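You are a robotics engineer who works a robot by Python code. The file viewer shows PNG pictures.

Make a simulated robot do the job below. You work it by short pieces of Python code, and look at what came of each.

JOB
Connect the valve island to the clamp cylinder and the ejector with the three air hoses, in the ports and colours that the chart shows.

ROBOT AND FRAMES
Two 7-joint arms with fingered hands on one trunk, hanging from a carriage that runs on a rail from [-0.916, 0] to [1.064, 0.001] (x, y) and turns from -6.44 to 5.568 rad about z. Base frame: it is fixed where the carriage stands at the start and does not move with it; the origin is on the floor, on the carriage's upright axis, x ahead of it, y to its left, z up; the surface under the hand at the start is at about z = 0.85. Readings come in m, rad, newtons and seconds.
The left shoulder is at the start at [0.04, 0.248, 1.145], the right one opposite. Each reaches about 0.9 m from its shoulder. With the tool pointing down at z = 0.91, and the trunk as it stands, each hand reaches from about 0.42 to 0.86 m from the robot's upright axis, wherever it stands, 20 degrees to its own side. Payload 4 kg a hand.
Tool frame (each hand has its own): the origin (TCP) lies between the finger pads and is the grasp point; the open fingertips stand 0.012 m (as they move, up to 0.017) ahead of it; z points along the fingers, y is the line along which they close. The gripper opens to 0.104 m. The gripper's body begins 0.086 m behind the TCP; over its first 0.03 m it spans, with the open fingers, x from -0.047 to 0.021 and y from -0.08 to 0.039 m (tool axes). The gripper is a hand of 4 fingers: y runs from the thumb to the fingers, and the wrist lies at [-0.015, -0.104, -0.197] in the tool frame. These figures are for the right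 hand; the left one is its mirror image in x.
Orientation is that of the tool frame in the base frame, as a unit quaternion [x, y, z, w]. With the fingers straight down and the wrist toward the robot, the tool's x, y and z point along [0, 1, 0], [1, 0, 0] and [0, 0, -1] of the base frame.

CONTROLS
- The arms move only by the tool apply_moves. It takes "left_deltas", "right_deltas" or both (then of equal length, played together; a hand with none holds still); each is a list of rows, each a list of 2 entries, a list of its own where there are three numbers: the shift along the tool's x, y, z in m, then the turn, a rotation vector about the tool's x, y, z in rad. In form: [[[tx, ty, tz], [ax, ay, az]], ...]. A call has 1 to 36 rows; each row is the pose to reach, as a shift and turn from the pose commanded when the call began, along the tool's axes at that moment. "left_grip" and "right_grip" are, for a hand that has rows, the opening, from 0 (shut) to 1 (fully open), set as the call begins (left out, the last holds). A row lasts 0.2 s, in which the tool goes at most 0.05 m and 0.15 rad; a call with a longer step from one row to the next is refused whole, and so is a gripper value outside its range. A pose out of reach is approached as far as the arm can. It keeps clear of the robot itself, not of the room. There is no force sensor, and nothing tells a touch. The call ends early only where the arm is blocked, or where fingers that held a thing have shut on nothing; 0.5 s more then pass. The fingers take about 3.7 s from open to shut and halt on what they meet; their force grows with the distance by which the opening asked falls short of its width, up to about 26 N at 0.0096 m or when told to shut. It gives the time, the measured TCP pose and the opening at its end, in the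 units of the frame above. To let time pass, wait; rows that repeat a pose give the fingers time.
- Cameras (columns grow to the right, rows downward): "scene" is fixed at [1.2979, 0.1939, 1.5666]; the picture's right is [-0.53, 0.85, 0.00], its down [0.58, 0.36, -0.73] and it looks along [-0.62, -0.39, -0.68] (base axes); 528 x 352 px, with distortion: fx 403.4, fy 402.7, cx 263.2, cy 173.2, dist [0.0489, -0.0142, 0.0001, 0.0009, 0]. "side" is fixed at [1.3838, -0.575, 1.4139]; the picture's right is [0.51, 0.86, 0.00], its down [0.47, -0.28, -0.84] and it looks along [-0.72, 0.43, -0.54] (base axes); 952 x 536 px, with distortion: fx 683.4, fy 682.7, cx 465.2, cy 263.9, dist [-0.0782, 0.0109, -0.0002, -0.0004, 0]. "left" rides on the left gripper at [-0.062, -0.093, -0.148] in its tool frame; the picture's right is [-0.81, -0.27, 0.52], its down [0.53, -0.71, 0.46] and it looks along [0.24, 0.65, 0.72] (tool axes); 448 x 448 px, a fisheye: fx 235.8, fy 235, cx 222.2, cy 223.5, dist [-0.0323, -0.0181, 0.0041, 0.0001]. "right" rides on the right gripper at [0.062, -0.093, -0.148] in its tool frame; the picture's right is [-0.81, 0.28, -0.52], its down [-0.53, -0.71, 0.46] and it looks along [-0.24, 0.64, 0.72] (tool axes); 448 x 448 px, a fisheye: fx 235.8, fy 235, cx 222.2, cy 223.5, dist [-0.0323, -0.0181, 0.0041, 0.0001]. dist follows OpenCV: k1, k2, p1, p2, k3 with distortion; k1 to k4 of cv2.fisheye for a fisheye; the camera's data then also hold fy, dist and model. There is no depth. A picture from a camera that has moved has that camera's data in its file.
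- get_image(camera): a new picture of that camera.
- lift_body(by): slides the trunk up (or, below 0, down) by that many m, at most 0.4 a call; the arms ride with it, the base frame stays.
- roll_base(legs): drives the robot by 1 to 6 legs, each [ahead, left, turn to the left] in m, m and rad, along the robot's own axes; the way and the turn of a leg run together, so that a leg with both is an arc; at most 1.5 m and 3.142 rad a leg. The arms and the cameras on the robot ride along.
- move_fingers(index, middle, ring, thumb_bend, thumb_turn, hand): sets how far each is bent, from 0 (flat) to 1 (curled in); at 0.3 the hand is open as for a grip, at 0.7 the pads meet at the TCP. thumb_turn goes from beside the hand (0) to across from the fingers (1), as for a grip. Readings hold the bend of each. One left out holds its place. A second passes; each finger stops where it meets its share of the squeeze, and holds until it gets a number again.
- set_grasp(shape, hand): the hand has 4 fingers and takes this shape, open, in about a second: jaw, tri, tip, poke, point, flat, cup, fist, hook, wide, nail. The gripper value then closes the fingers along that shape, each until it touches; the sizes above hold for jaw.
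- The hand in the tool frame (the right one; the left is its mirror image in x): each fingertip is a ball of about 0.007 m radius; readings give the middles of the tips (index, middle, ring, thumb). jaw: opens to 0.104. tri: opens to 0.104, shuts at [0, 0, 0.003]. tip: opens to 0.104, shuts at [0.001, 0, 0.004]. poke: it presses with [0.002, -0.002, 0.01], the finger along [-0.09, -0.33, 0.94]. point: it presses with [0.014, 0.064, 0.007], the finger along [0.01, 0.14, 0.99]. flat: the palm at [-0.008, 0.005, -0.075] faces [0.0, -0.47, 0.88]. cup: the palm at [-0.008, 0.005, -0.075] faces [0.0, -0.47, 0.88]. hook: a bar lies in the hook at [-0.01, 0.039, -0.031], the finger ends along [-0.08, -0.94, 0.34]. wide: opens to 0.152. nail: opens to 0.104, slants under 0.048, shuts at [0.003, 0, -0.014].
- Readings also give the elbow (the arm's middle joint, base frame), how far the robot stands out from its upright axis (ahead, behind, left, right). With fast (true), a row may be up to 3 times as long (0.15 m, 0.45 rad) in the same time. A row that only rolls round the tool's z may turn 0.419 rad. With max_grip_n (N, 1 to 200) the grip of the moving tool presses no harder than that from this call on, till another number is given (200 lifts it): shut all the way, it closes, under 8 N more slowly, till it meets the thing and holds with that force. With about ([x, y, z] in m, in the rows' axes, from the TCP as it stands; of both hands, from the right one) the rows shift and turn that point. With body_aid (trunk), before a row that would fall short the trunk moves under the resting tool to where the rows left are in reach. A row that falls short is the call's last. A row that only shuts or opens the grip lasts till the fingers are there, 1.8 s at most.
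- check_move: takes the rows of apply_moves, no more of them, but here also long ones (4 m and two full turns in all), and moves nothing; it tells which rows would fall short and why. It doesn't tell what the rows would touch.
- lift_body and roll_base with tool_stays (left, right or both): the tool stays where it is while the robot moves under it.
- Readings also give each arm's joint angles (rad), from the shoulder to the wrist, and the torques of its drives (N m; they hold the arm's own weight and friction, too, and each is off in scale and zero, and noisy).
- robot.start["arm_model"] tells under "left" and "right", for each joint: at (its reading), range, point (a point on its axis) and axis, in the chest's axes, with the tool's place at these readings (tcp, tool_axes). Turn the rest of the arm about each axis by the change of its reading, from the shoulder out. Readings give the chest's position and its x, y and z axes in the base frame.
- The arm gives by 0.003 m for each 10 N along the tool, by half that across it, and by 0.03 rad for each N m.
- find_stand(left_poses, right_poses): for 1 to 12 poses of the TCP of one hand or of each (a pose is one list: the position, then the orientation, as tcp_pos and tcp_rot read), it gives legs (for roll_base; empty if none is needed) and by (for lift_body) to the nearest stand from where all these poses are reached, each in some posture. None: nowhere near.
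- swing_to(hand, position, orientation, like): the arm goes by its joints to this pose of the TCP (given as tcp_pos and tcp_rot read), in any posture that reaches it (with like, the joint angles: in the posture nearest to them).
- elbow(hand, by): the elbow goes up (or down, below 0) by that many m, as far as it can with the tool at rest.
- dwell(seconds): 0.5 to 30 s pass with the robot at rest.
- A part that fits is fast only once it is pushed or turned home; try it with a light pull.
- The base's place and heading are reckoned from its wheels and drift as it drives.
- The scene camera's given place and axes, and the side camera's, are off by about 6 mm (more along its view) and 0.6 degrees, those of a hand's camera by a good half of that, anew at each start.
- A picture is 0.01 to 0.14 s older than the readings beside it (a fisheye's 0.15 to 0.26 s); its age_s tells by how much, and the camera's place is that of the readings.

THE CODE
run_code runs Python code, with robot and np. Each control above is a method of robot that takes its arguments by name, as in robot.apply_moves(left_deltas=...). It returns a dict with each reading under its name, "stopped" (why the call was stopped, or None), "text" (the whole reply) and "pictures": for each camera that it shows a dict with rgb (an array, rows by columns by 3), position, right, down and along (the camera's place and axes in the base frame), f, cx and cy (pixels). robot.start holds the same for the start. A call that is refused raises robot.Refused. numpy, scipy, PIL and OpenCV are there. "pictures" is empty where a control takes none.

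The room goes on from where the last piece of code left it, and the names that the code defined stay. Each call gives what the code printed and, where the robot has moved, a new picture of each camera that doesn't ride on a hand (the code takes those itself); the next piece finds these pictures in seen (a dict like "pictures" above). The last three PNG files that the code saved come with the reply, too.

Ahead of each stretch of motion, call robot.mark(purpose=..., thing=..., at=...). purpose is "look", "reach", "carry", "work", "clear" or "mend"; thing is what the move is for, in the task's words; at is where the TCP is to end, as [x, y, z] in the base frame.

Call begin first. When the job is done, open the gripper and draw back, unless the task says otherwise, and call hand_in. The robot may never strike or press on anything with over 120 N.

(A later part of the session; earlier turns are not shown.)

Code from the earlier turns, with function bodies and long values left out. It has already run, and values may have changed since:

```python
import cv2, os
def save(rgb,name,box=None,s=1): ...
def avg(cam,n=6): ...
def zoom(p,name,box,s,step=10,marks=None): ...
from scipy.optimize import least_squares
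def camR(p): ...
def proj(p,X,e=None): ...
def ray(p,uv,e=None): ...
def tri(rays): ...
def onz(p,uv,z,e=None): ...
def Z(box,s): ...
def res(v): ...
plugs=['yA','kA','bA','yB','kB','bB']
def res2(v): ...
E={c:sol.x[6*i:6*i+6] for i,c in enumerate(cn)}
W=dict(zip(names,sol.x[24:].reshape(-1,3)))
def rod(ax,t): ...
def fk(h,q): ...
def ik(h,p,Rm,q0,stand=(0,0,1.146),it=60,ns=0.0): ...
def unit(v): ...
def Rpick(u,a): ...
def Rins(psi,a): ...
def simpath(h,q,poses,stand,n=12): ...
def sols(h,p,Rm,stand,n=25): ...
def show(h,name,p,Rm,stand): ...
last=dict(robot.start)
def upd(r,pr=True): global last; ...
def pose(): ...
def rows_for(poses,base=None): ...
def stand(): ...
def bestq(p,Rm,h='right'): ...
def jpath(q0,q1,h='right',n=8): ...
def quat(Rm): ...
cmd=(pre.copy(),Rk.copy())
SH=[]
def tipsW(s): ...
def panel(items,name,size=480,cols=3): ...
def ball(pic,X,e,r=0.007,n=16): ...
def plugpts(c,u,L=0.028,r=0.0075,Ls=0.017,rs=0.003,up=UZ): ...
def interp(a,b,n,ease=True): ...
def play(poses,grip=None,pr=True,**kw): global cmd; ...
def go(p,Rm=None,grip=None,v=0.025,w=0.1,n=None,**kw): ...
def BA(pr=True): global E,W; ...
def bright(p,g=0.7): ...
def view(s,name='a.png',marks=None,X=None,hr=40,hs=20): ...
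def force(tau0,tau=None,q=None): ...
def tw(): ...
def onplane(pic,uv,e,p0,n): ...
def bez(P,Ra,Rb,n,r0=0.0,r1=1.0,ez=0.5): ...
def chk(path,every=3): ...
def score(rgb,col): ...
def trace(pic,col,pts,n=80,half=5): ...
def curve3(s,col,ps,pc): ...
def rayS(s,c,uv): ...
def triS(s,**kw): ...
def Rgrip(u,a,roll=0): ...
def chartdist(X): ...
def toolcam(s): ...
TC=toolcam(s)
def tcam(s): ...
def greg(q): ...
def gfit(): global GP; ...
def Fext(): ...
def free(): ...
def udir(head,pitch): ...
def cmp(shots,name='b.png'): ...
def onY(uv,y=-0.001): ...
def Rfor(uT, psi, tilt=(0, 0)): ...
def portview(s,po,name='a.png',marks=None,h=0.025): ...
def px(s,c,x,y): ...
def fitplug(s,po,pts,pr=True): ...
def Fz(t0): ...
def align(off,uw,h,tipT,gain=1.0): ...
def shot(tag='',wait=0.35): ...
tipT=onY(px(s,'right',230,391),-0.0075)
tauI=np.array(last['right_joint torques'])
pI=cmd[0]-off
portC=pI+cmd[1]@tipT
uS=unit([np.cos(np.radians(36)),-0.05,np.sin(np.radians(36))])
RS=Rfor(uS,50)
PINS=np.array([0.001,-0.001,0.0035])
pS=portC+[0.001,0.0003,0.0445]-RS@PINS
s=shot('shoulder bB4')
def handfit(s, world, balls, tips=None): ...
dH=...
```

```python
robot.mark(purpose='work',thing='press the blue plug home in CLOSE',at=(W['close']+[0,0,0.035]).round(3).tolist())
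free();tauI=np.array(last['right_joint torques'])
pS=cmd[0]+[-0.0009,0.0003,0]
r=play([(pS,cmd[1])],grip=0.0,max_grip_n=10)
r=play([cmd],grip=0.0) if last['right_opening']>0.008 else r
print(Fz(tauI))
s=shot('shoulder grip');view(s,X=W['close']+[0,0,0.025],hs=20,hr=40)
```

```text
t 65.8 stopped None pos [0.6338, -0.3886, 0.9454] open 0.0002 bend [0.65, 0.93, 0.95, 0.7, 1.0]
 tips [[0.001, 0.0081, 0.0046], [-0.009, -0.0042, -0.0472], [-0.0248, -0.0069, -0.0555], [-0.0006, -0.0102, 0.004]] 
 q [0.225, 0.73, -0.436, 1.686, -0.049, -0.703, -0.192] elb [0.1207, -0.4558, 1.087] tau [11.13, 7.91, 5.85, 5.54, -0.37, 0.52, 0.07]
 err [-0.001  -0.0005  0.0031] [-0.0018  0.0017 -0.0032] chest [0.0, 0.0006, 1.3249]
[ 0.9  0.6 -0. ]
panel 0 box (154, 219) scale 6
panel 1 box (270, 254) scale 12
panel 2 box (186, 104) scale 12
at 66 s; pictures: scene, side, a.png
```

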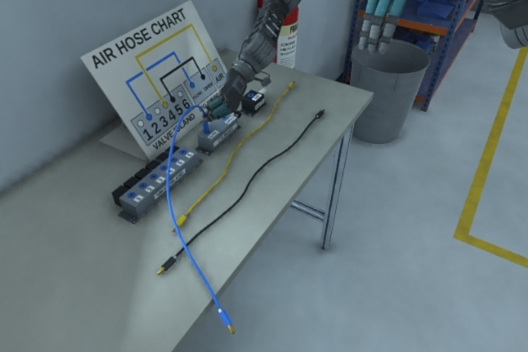

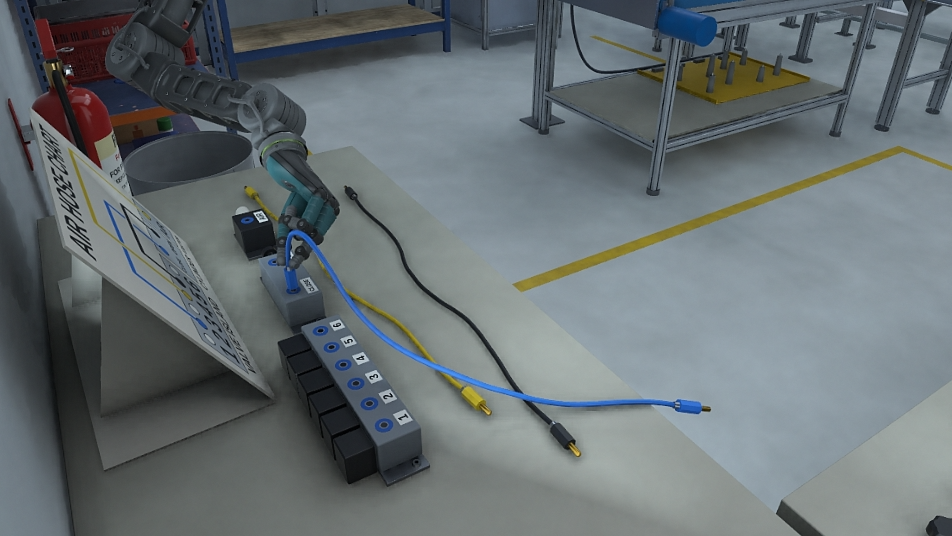

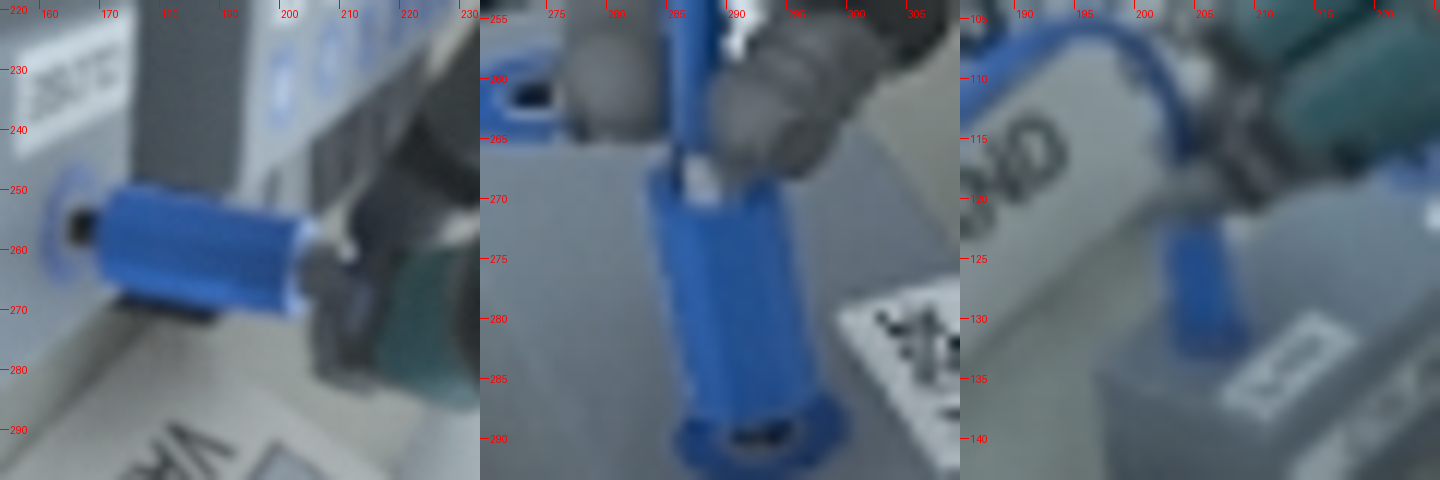

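```python
pS=cmd[0]+[0.0,0.0008,0]
r=play([(pS+[0,0,z],cmd[1]) for z in (-0.003,-0.006,-0.009,-0.012,-0.015)]);print(Fz(tauI))
s=shot('press bB4');view(s,X=W['close']+[0,0,0.018],hs=20,hr=40)
```

```text
t 67.5 stopped None pos [0.6358, -0.3869, 0.9399] open 0.0002 bend [0.67, 0.98, 1.0, 0.7, 1.0]
 tips [[0.0027, 0.0047, 0.0052], [-0.0082, -0.003, -0.0556], [-0.0253, -0.006, -0.0628], [-0.0046, -0.0097, 0.0031]] 
 q [0.216, 0.709, -0.433, 1.669, -0.087, -0.681, -0.18] elb [0.1237, -0.4485, 1.0811] tau [3.0, 5.51, 1.29, -0.69, 1.16, -0.96, 0.39]
 err [0.001  0.0004 0.0126] [-0.0045 -0.0119 -0.0018] chest [0.0007, 0.0002, 1.325]
[-2.   2.  15.6]
panel 0 box (153, 222) scale 6
panel 1 box (271, 258) scale 12
panel 2 box (186, 106) scale 12
at 68 s; pictures: scene, side, a.png
```

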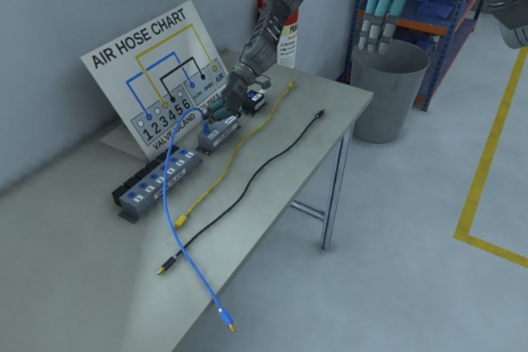

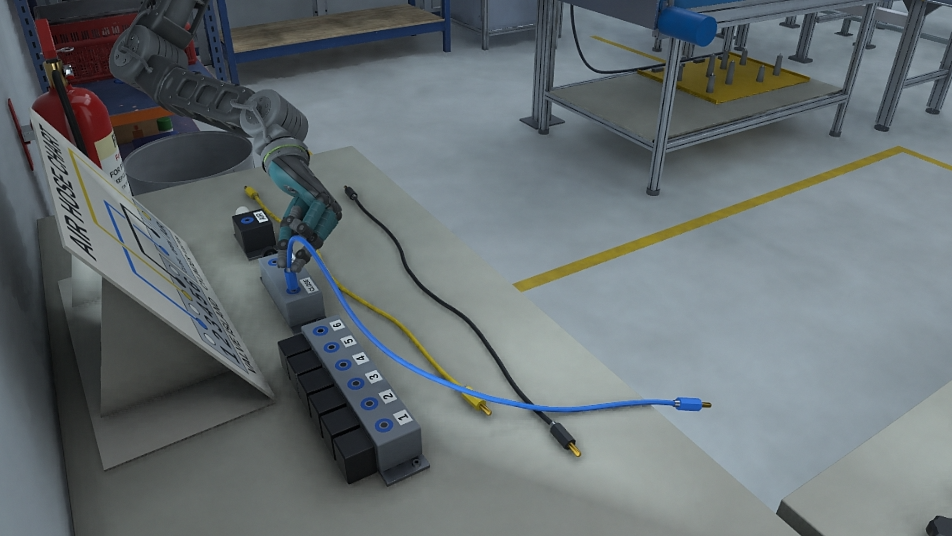

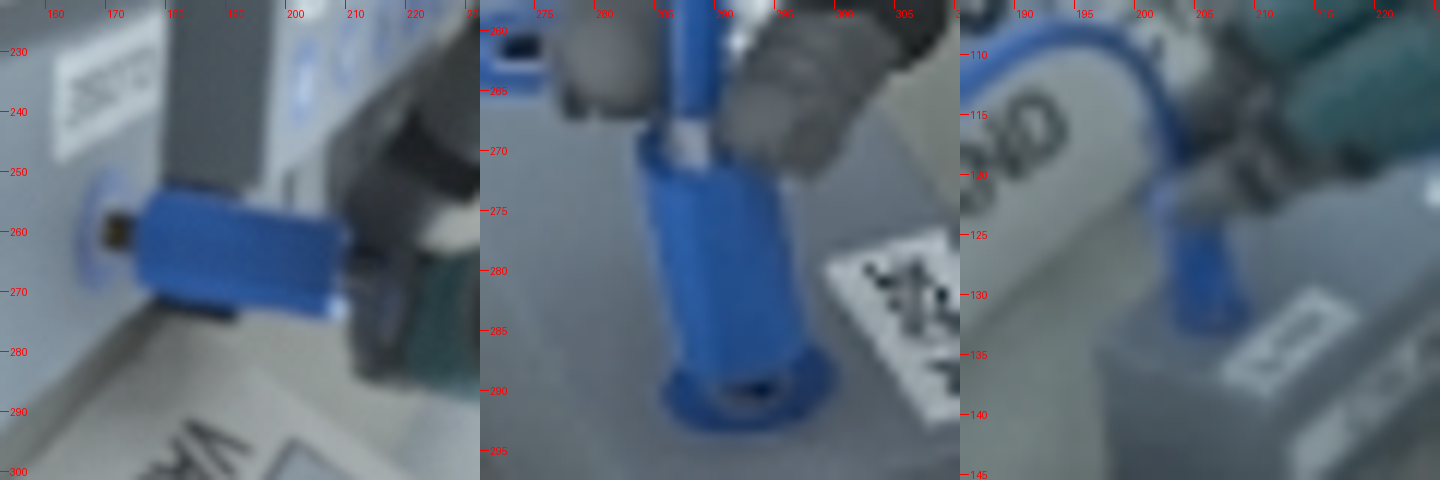

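```python
pP=cmd[0].copy()
r=play([(pP+np.array([-0.0027,0.0020,-0.0005])*k,cmd[1]) for k in (0.33,0.66,1.0)]);print(Fz(tauI))
s=shot('press bB4');view(s,X=W['close']+[0,0,0.018],hs=20,hr=40)
```

```text
t 69.1 stopped None pos [0.6349, -0.385, 0.9374] open 0.0002 bend [0.66, 0.97, 0.99, 0.7, 1.0]
 tips [[0.0015, 0.0057, 0.005], [-0.0091, -0.0029, -0.0542], [-0.0249, -0.0062, -0.0614], [-0.0062, -0.0105, 0.0028]] 
 q [0.206, 0.707, -0.429, 1.676, -0.098, -0.679, -0.175] elb [0.119, -0.4523, 1.0816] tau [2.12, 5.62, 1.19, 0.09, 1.27, -1.0, 0.45]
 err [0.0028 0.0003 0.0106] [-0.0046 -0.014   0.001 ] chest [0.0011, -0.0003, 1.3242]
[ 1.2  1.1 14.1]
panel 0 box (155, 223) scale 6
panel 1 box (271, 258) scale 12
panel 2 box (186, 106) scale 12
at 69 s; pictures: scene, side, a.png
```

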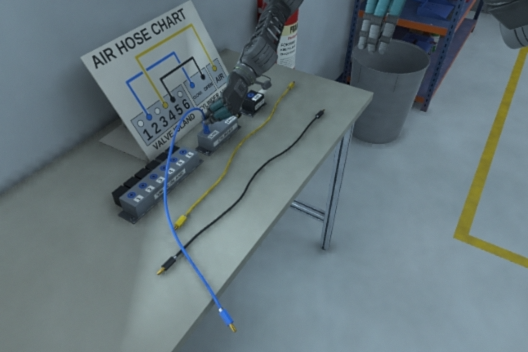

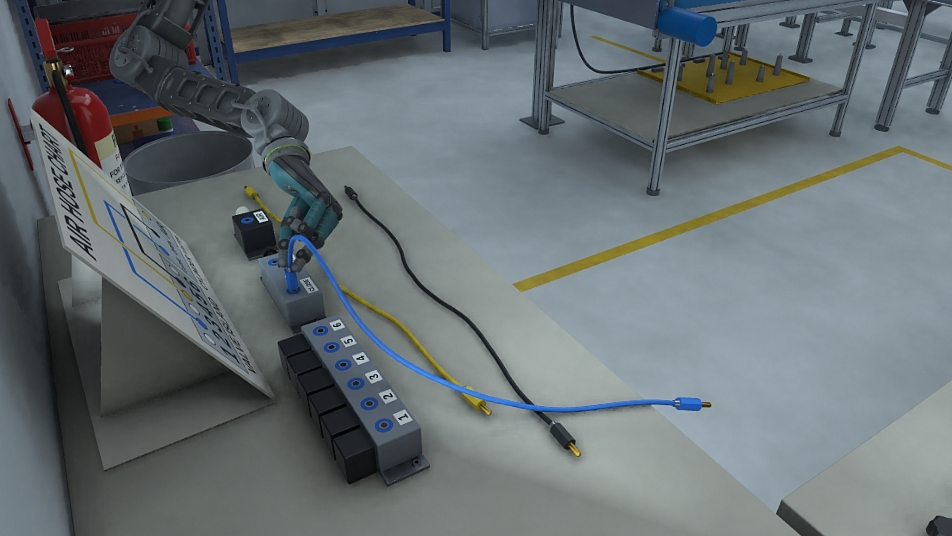

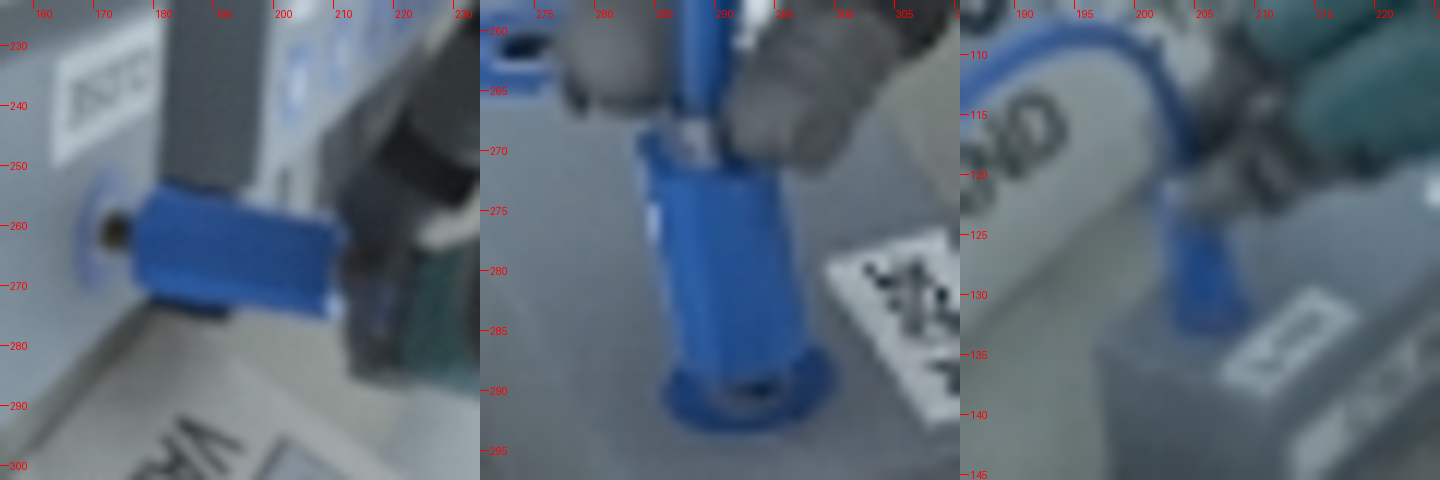

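```python
pP=cmd[0].copy()
r=play([(pP+np.array([-0.0008,0.0008,-0.0065])*k,cmd[1]) for k in (0.25,0.5,0.75,1.0)]);print(Fz(tauI))
s=shot('press bB4');view(s,X=W['close']+[0,0,0.018],hs=20,hr=40)
```

```text
t 70.1 stopped None pos [0.6361, -0.3832, 0.936] open 0.0002 bend [0.67, 0.97, 0.99, 0.7, 1.0]
 tips [[0.001, 0.0052, 0.0042], [-0.0091, -0.0029, -0.0542], [-0.0249, -0.0062, -0.0614], [-0.0075, -0.01, 0.0024]] 
 q [0.202, 0.696, -0.428, 1.67, -0.115, -0.672, -0.169] elb [0.1177, -0.4476, 1.0761] tau [-1.44, 4.39, -1.1, -2.57, 2.03, -1.69, 0.62]
 err [0.0048 0.0013 0.0157] [-0.0057 -0.0183 -0.0007] chest [0.0012, -0.0005, 1.3243]
[ 0.9  1.2 20.8]
panel 0 box (156, 226) scale 6
panel 1 box (271, 258) scale 12
panel 2 box (186, 106) scale 12
at 70 s; pictures: scene, side, a.png
```

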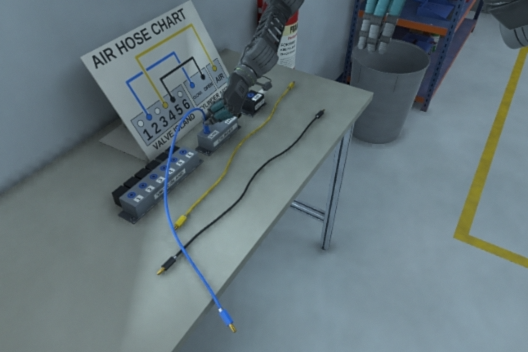

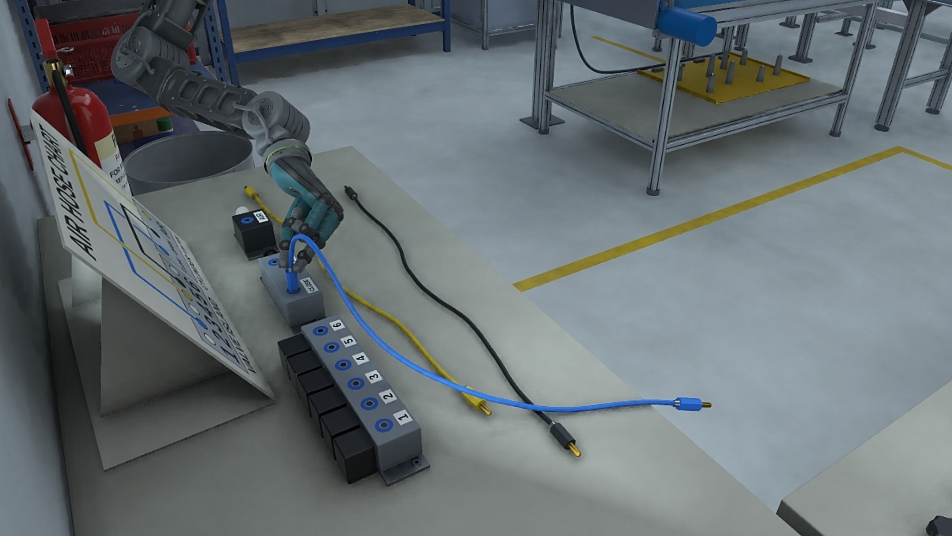

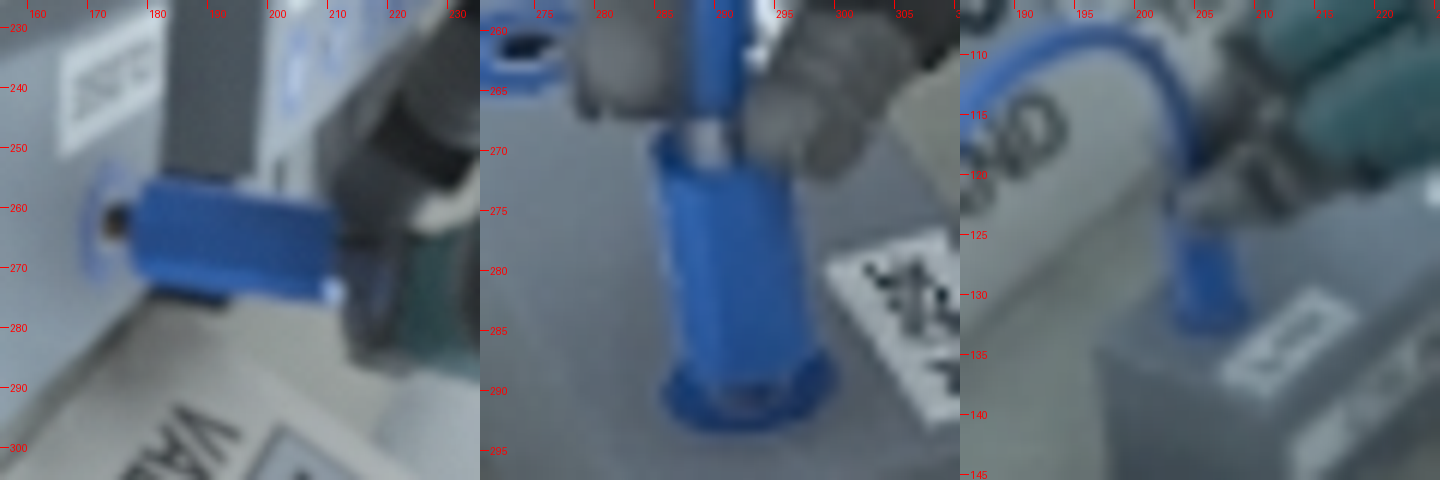

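```python
robot.mark(purpose='work',thing='light pull on the blue hose in CLOSE',at=(pS+[0,0,0.003]).round(3).tolist())
r=play(interp(cmd,(pS+[0,0.0003,-0.003],cmd[1]),4,False)+[(pS+[0,0.0003,z],cmd[1]) for z in (0.0,0.002,0.003)],grip=0.0,max_grip_n=13);print(Fz(tauI))
s=shot('pull bB4');view(s,X=W['close']+[0,0,0.018],hs=20,hr=40)
```

```text
t 72.0 stopped None pos [0.6358, -0.3881, 0.949] open 0.0002 bend [0.68, 0.97, 0.98, 0.7, 1.0]
 tips [[0.002, 0.0038, 0.0032], [-0.0087, -0.003, -0.0525], [-0.0246, -0.0064, -0.0608], [-0.005, -0.0096, 0.0024]] 
 q [0.225, 0.731, -0.433, 1.695, -0.045, -0.707, -0.194] elb [0.1213, -0.4558, 1.0857] tau [11.04, 7.91, 6.17, 5.65, -0.54, 0.36, 0.02]
 err [ 0.001  -0.0011  0.0037] [ 0.0006 -0.0015 -0.0012] chest [0.0008, 0.0008, 1.3251]
[ 2.3  1.1 -1. ]
panel 0 box (144, 220) scale 6
panel 1 box (271, 258) scale 12
panel 2 box (186, 106) scale 12
at 72 s; pictures: scene, side, a.png
```

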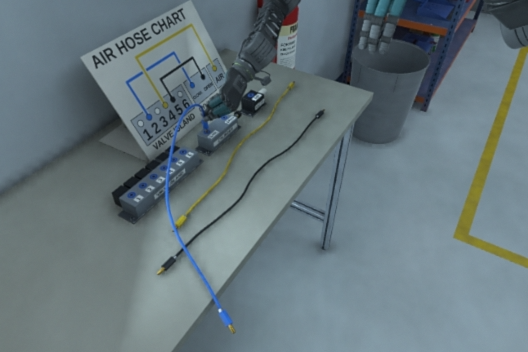

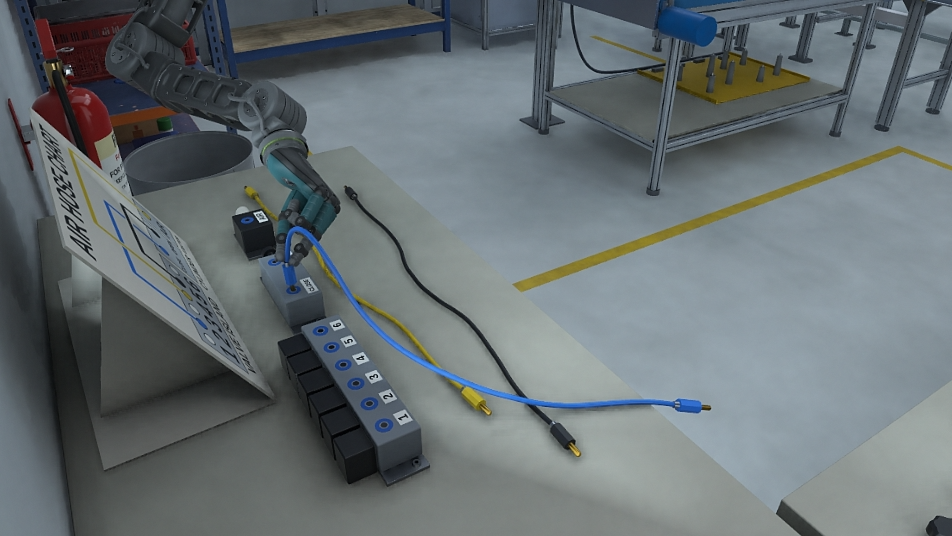

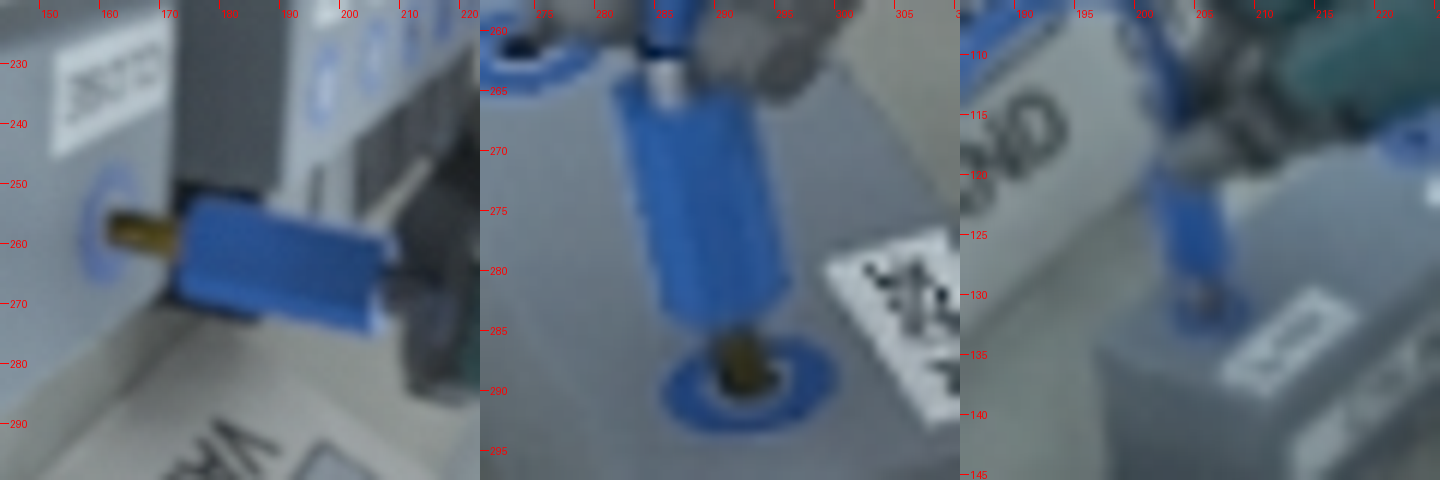

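```python
robot.mark(purpose='work',thing='press the blue plug home in CLOSE',at=(W['close']+[0,0,0.035]).round(3).tolist())
pV=pS+[-0.002,0.0028,0]
r=play([(pV+[0,0,z],cmd[1]) for z in (0.003,0.0025,0.0,-0.003,-0.006,-0.009)]);print(Fz(tauI))
s=shot('press bB5');view(s,X=W['close']+[0,0,0.018],hs=20,hr=40)
```

```text
t 74.1 stopped None pos [0.6351, -0.3842, 0.9405] open 0.0002 bend [0.68, 0.97, 0.99, 0.7, 1.0]
 tips [[0.0023, 0.004, 0.0041], [-0.0087, -0.003, -0.0525], [-0.0251, -0.006, -0.0606], [-0.0054, -0.0109, 0.0038]] 
 q [0.216, 0.71, -0.435, 1.679, -0.077, -0.693, -0.183] elb [0.1218, -0.4503, 1.0838] tau [7.73, 6.88, 3.99, 3.36, 0.31, -0.26, 0.15]
 err [0.0023 0.0003 0.0072] [-0.0014 -0.0035 -0.    ] chest [0.0011, 0.0006, 1.3251]
[2.1 1.  5.3]
panel 0 box (153, 225) scale 6
panel 1 box (271, 258) scale 12
panel 2 box (186, 106) scale 12
at 74 s; pictures: scene, side, a.png
```

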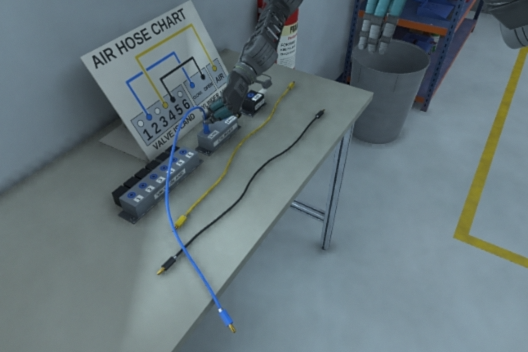

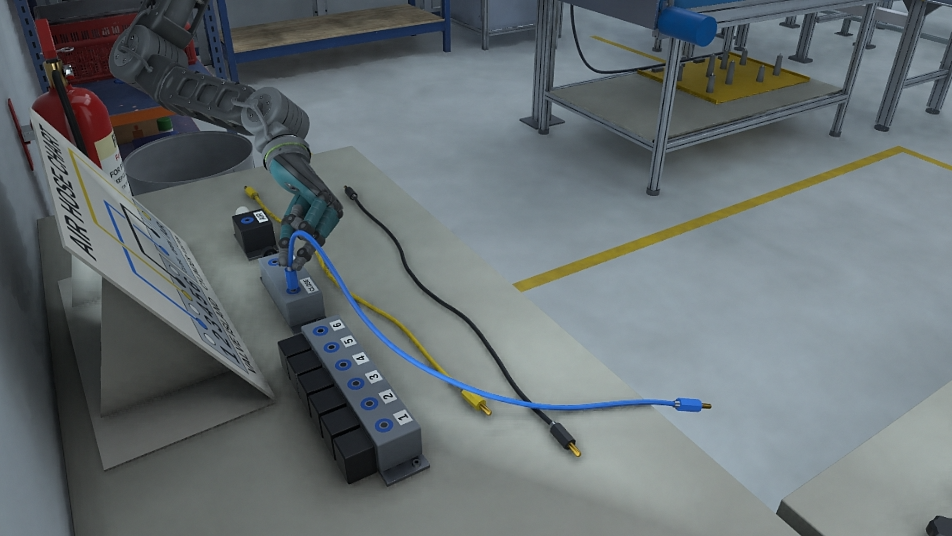

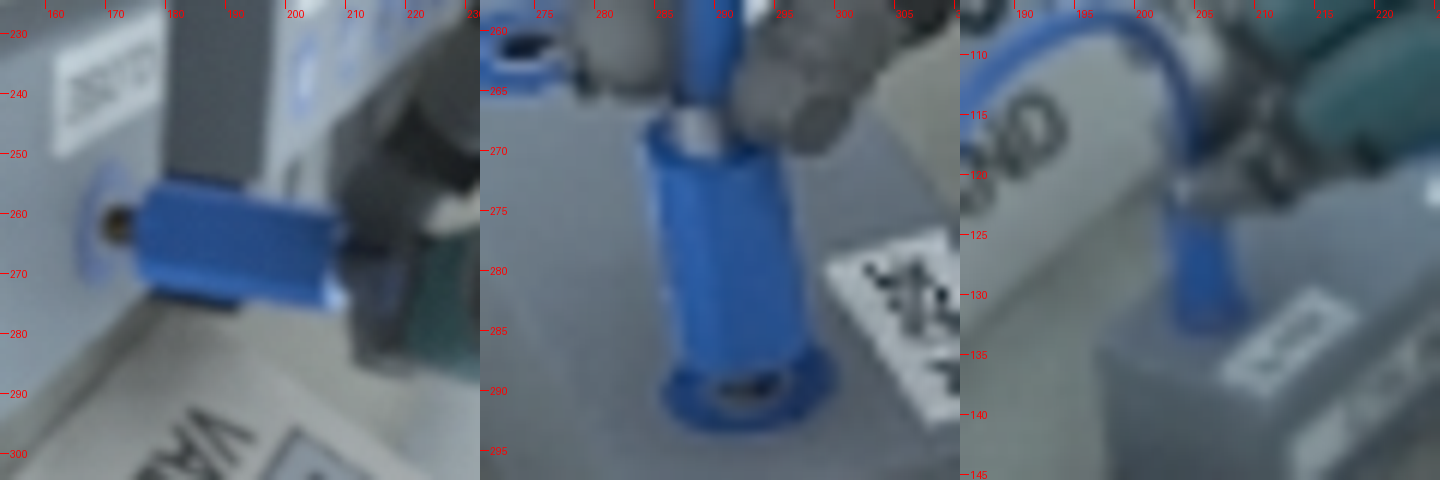

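```python
r=play(interp(cmd,(pS+[-0.0055,0.002,-0.031],cmd[1]),7,False));print(Fz(tauI))
s=shot('press bB5');view(s,X=W['close']+[0,0,0.018],hs=20,hr=40)
```

```text
t 75.9 stopped None pos [0.6344, -0.3826, 0.9299] open 0.0002 bend [0.68, 0.97, 0.99, 0.7, 1.0]
 tips [[0.0023, 0.004, 0.0041], [-0.0087, -0.003, -0.0525], [-0.0251, -0.006, -0.0606], [-0.0085, -0.0107, 0.0037]] 
 q [0.19, 0.688, -0.422, 1.663, -0.134, -0.656, -0.162] elb [0.1181, -0.4463, 1.0771] tau [-4.11, 5.53, -1.36, -4.8, 2.41, -2.29, 0.61]
 err [0.0051 0.0027 0.0186] [-0.0085 -0.022   0.0008] chest [0.0014, -0.0001, 1.3243]
[ 0.6  3.1 24.8]
panel 0 box (162, 228) scale 6
panel 1 box (271, 258) scale 12
panel 2 box (186, 106) scale 12
at 76 s; pictures: scene, side, a.png
```

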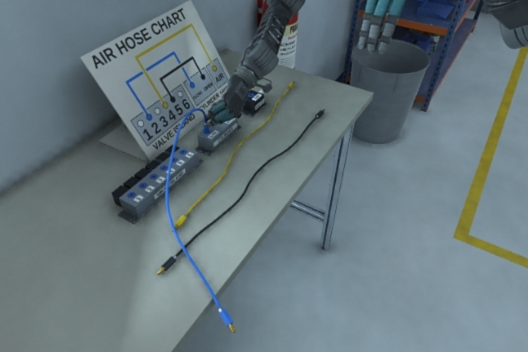

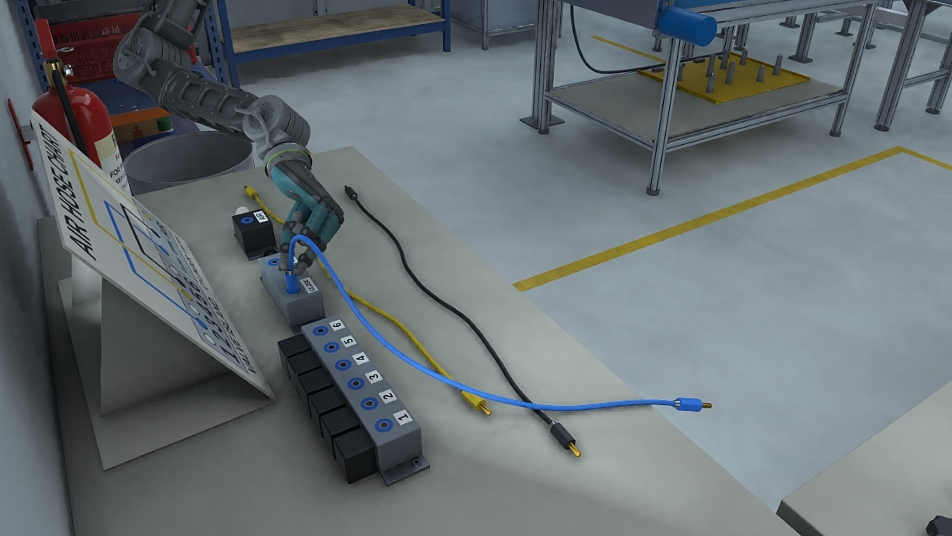

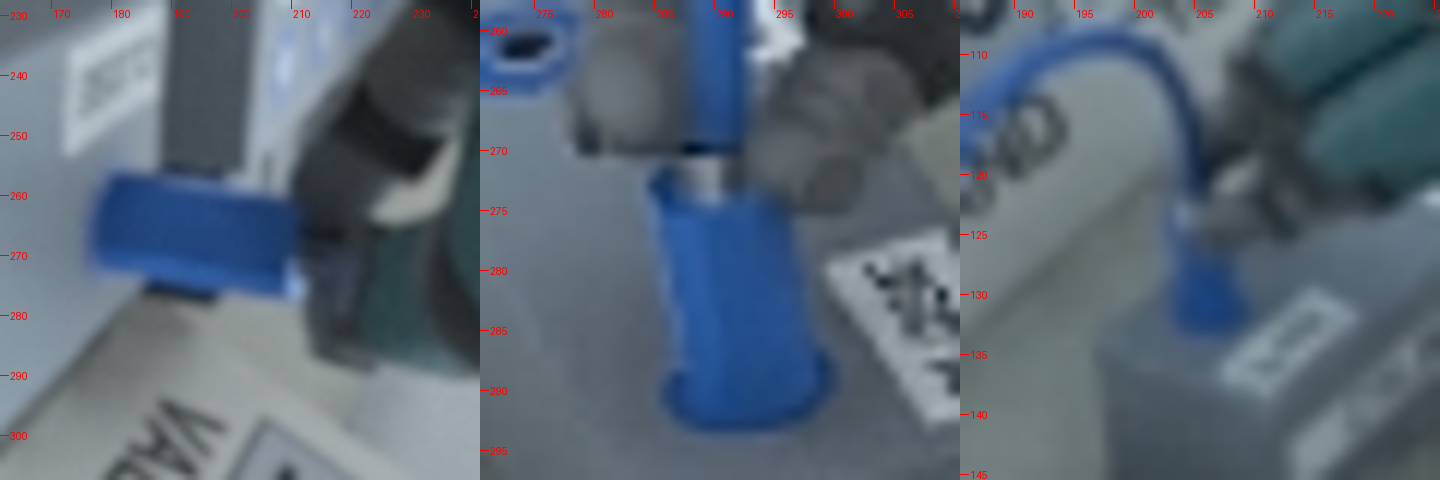

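```python
robot.mark(purpose='work',thing='light pull on the blue hose in CLOSE',at=(pV+[0,0,-0.005]).round(3).tolist())
pV=pS+[-0.002,0.0024,0]
r=play(interp(cmd,(pV+[0,0,-0.010],cmd[1]),4,False)+[(pV+[0,0,z],cmd[1]) for z in (-0.007,-0.005)]);print(Fz(tauI))
s=shot('pull bB5');view(s,X=W['close']+[0,0,0.018],hs=20,hr=40)
```

```text
t 77.4 stopped None pos [0.6314, -0.3846, 0.9359] open 0.0002 bend [0.68, 0.97, 0.98, 0.7, 1.0]
 tips [[0.0039, 0.0035, 0.004], [-0.0087, -0.003, -0.0525], [-0.0253, -0.0063, -0.0601], [-0.0045, -0.01, 0.0036]] 
 q [0.213, 0.714, -0.435, 1.677, -0.066, -0.695, -0.187] elb [0.1205, -0.4526, 1.0817] tau [17.21, 8.87, 9.38, 8.41, -1.59, 1.23, -0.32]
 err [-0.0014  0.0003 -0.0014] [ 0.0017  0.0049 -0.0023] chest [-0.0002, 0.0005, 1.3243]
[ 0.6  1.6 -9. ]
panel 0 box (159, 224) scale 6
panel 1 box (271, 258) scale 12
panel 2 box (186, 106) scale 12
at 77 s; pictures: scene, side, a.png
```

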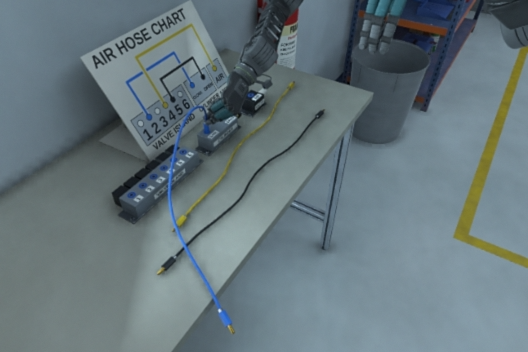

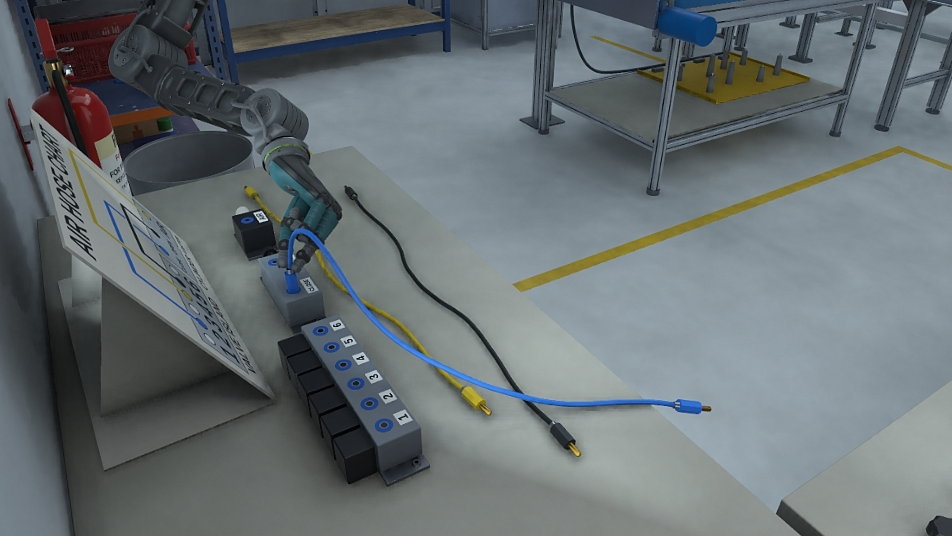

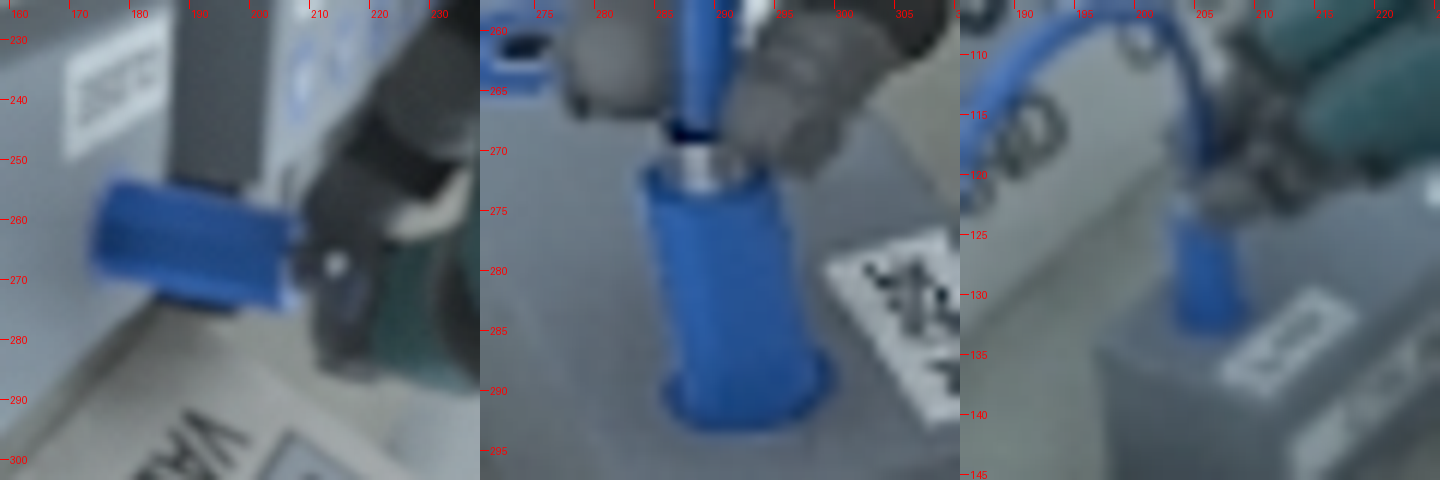

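```python
robot.mark(purpose='clear',thing='blue plug in CLOSE',at=(pV+[-0.025,0.03,0]).round(3).tolist())
def wdir(psi): return np.array([np.cos(np.radians(psi)),-np.sin(np.radians(psi)),0])
p1=pV+[0,0,-0.009]
r=play([(p1,cmd[1])]*2,grip=0.25)
U={n:unit((W[n+'t']-W[n])*[1,1,0]) for n in plugs}
def pickpose(c,u,a=35,back=0.004,roll=-1.0):
    Rk=Rgrip(u,a,roll);return np.r_[(c-u*back)[:2],0.8562]-Rk@np.array([0.0,-0.001,0.0033]),Rk
tgt,Rk=pickpose(W['kB'],U['kB']);tgt=tgt+[-0.001,0.001,0]
robot.mark(purpose='reach',thing='black hose, plug at the cylinder end',at=tgt.round(3).tolist())
path=bez([p1,p1-wdir(50)*0.10+[0,0,0.03],tgt+[0.01,-0.01,0.11],tgt+[0,0,0.02]],cmd[1],Rk,24,0.1,0.92)
if chk(path,4):
    r=play(path);free()
    s=shot('above kB');view(s,marks=np.r_[plugpts(W['kB'],U['kB'],r=.0072),tw()])
```

```text
t 78.4 stopped None pos [0.6334, -0.3862, 0.937] open 0.0266 bend [0.59, 0.93, 0.95, 0.6, 1.0]
 tips [[-0.0001, 0.0196, 0.0042], [-0.009, -0.0029, -0.047], [-0.0247, -0.007, -0.0554], [-0.0003, -0.0212, 0.0037]] 
 q [0.213, 0.71, -0.433, 1.674, -0.075, -0.688, -0.185] elb [0.1234, -0.4493, 1.0839] tau [11.13, 7.04, 6.24, 5.64, -0.44, 0.54, 0.07]
 err [ 0.0006 -0.0013  0.0037] [ 0.0014  0.0001 -0.0015] chest [-0.0007, 0.001, 1.3248]
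max step 0.023741467635357547 0.11459077926008386
[ 0.605 -0.357  0.943] cam [ 0.434 -0.295  0.981] wr [ 0.428 -0.31   1.071]
[ 0.548 -0.313  0.952] cam [ 0.391 -0.287  1.047] wr [ 0.415 -0.314  1.131]
[ 0.47  -0.262  0.951] cam [ 0.357 -0.283  1.097] wr [ 0.415 -0.317  1.16 ]
[ 0.399 -0.22   0.935] cam [ 0.353 -0.285  1.102] wr [ 0.434 -0.314  1.134]
[ 0.359 -0.196  0.907] cam [ 0.376 -0.289  1.066] wr [ 0.466 -0.307  1.068]
[ 0.348 -0.189  0.879] cam [ 0.378 -0.286  1.034] wr [ 0.468 -0.301  1.03 ]
every row is in reach
t 83.6 stopped None pos [0.3466, -0.1902, 0.8812] open 0.0272 bend [0.59, 0.93, 0.95, 0.6, 1.0]
 tips [[-0.0001, 0.0196, 0.0042], [-0.009, -0.0029, -0.047], [-0.0247, -0.007, -0.0554], [-0.0003, -0.0212, 0.0037]] 
 q [0.36, 0.721, -0.675, 1.574, 1.649, -1.578, -0.874] elb [0.1533, -0.4463, 1.0908] tau [11.43, 5.49, 5.87, 4.91, 0.74, -0.03, -0.01]
 err [-0.0016 -0.0016  0.0023] [0.0023 0.0013 0.0033] chest [-0.0008, 0.0012, 1.3249]
panel 0 box (174, 225) scale 6
panel 1 box (329, 164) scale 12
panel 2 box (299, 89) scale 12
at 84 s; pictures: scene, side, a.png
```

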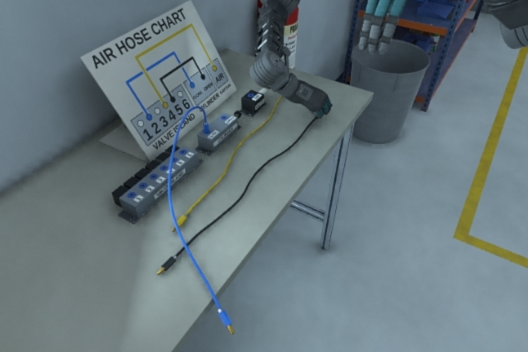

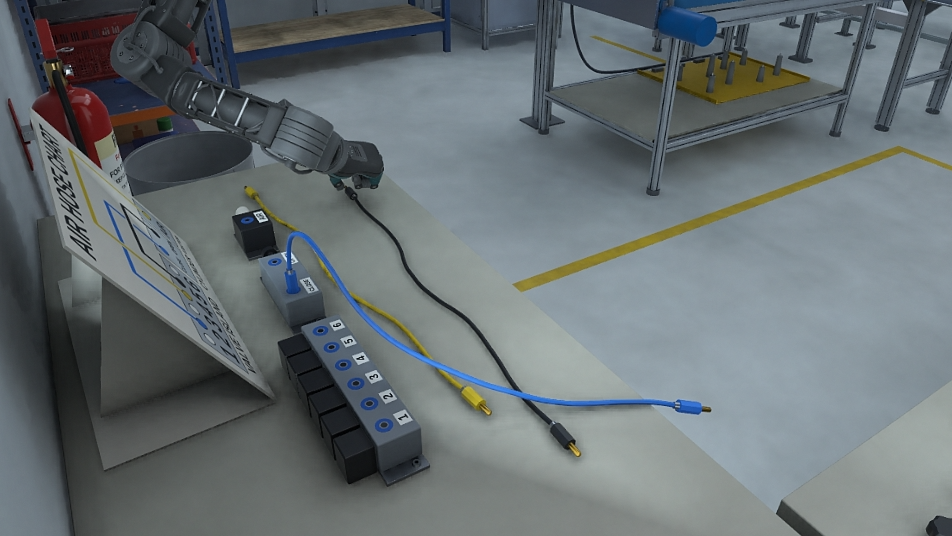

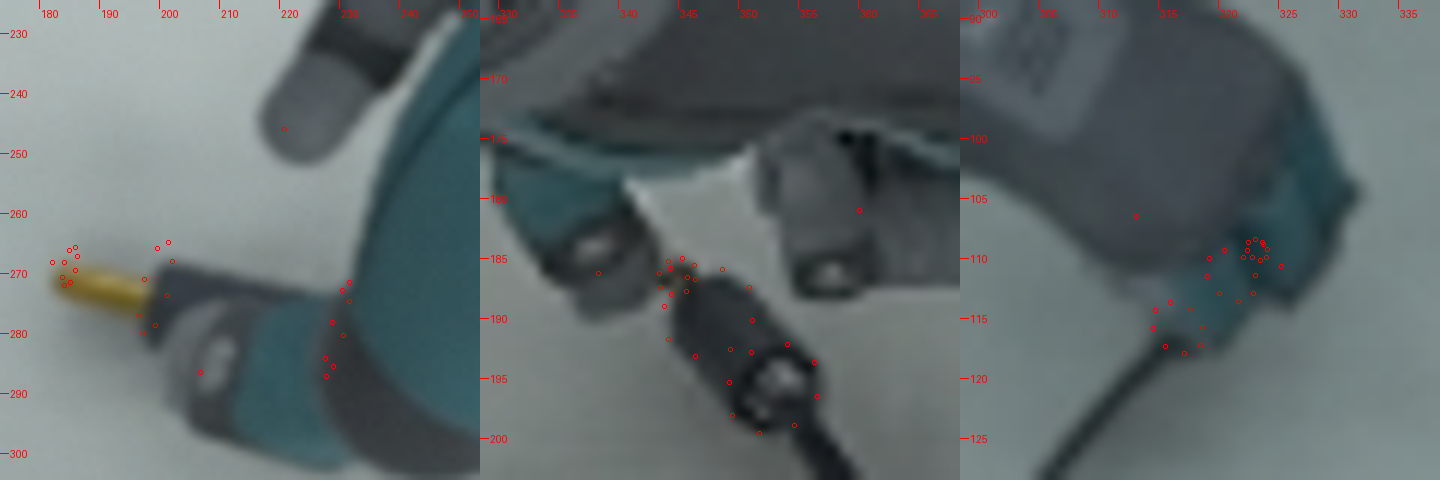

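```python
dH=handfit(s,[(W['kBt'],np.array([185.8,271.7]))],[('side',3,np.array([339.5,186.6]))])
tauI=np.array(last['right_joint torques'])
tg2,_=pickpose(W['kB'],U['kB']);tg2=tg2-dH+[0,0,0.0005];print(tg2-tgt)
r=go(tg2,n=5);print(Fz(tauI),tw())
s=shot('down kB',0.2);sD=s
```

```text
hand offset mm [-1.6  1.3  1.5] +- [0.9 0.8 1.1] [ 0.2 -0.8  0.8 -0.6 -0.4  0.3  0.4]
[ 0.0026 -0.0023 -0.001 ]
t 84.8 stopped None pos [0.3519, -0.1913, 0.8616] open 0.0276 bend [0.59, 0.93, 0.95, 0.59, 1.0]
 tips [[-0.0001, 0.0196, 0.0042], [-0.009, -0.0029, -0.047], [-0.0247, -0.007, -0.0554], [0.0015, -0.0209, 0.0025]] 
 q [0.361, 0.695, -0.688, 1.508, 1.632, -1.567, -0.923] elb [0.1545, -0.443, 1.0874] tau [10.31, 5.5, 4.54, 4.11, 0.0, 0.17, -0.12]
 err [ 0.0011 -0.0003  0.0037] [ 0.0022 -0.0031  0.0032] chest [-0.0004, 0.001, 1.325]
[ 0.4 -0.2  4.8] [[ 0.3504 -0.1716  0.8585]
 [ 0.3483 -0.212   0.86  ]]
at 85 s; pictures: scene, side
```

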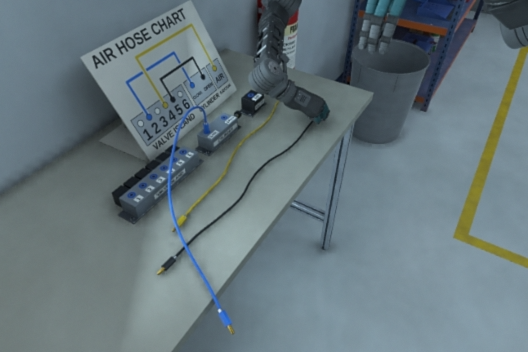

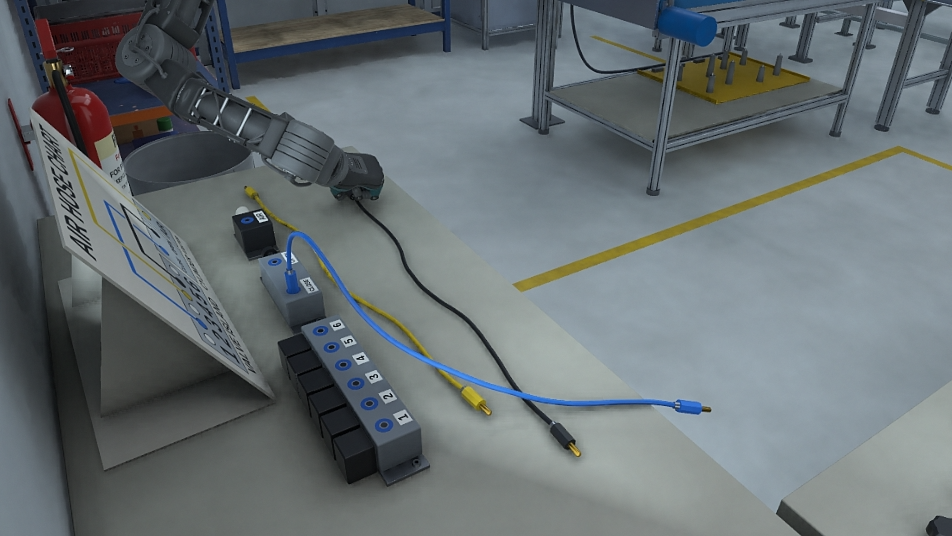

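```python
def shift(a,b,box):
    A_=a['right']['rgb'][box[1]:box[3],box[0]:box[2]].astype(np.float32).mean(2);B_=b['right']['rgb'][box[1]:box[3],box[0]:box[2]].astype(np.float32).mean(2)
    M=np.eye(2,3,dtype=np.float32);cv2.findTransformECC(A_,B_,M,cv2.MOTION_TRANSLATION,(3,50,1e-5),None,1);return M[:,2]
print('index',shift(SH[-2],sD,(212,222,238,250)),'thumb',shift(SH[-2],sD,(203,282,226,304)))
sd1=[x for x in SH if x['tag']=='down bB'][0];sd3=[x for x in SH if x['tag']=='grip bB3'][0]
cmp([sd1,sD,SH[-2]],'a.png')
```

```text
index [ 0.1855 -0.0438] thumb [-0.0233  0.1155]
panel 0 box (163, 222) scale 6
panel 1 box (163, 222) scale 6
panel 2 box (163, 222) scale 6
at 85 s; pictures: a.png
```

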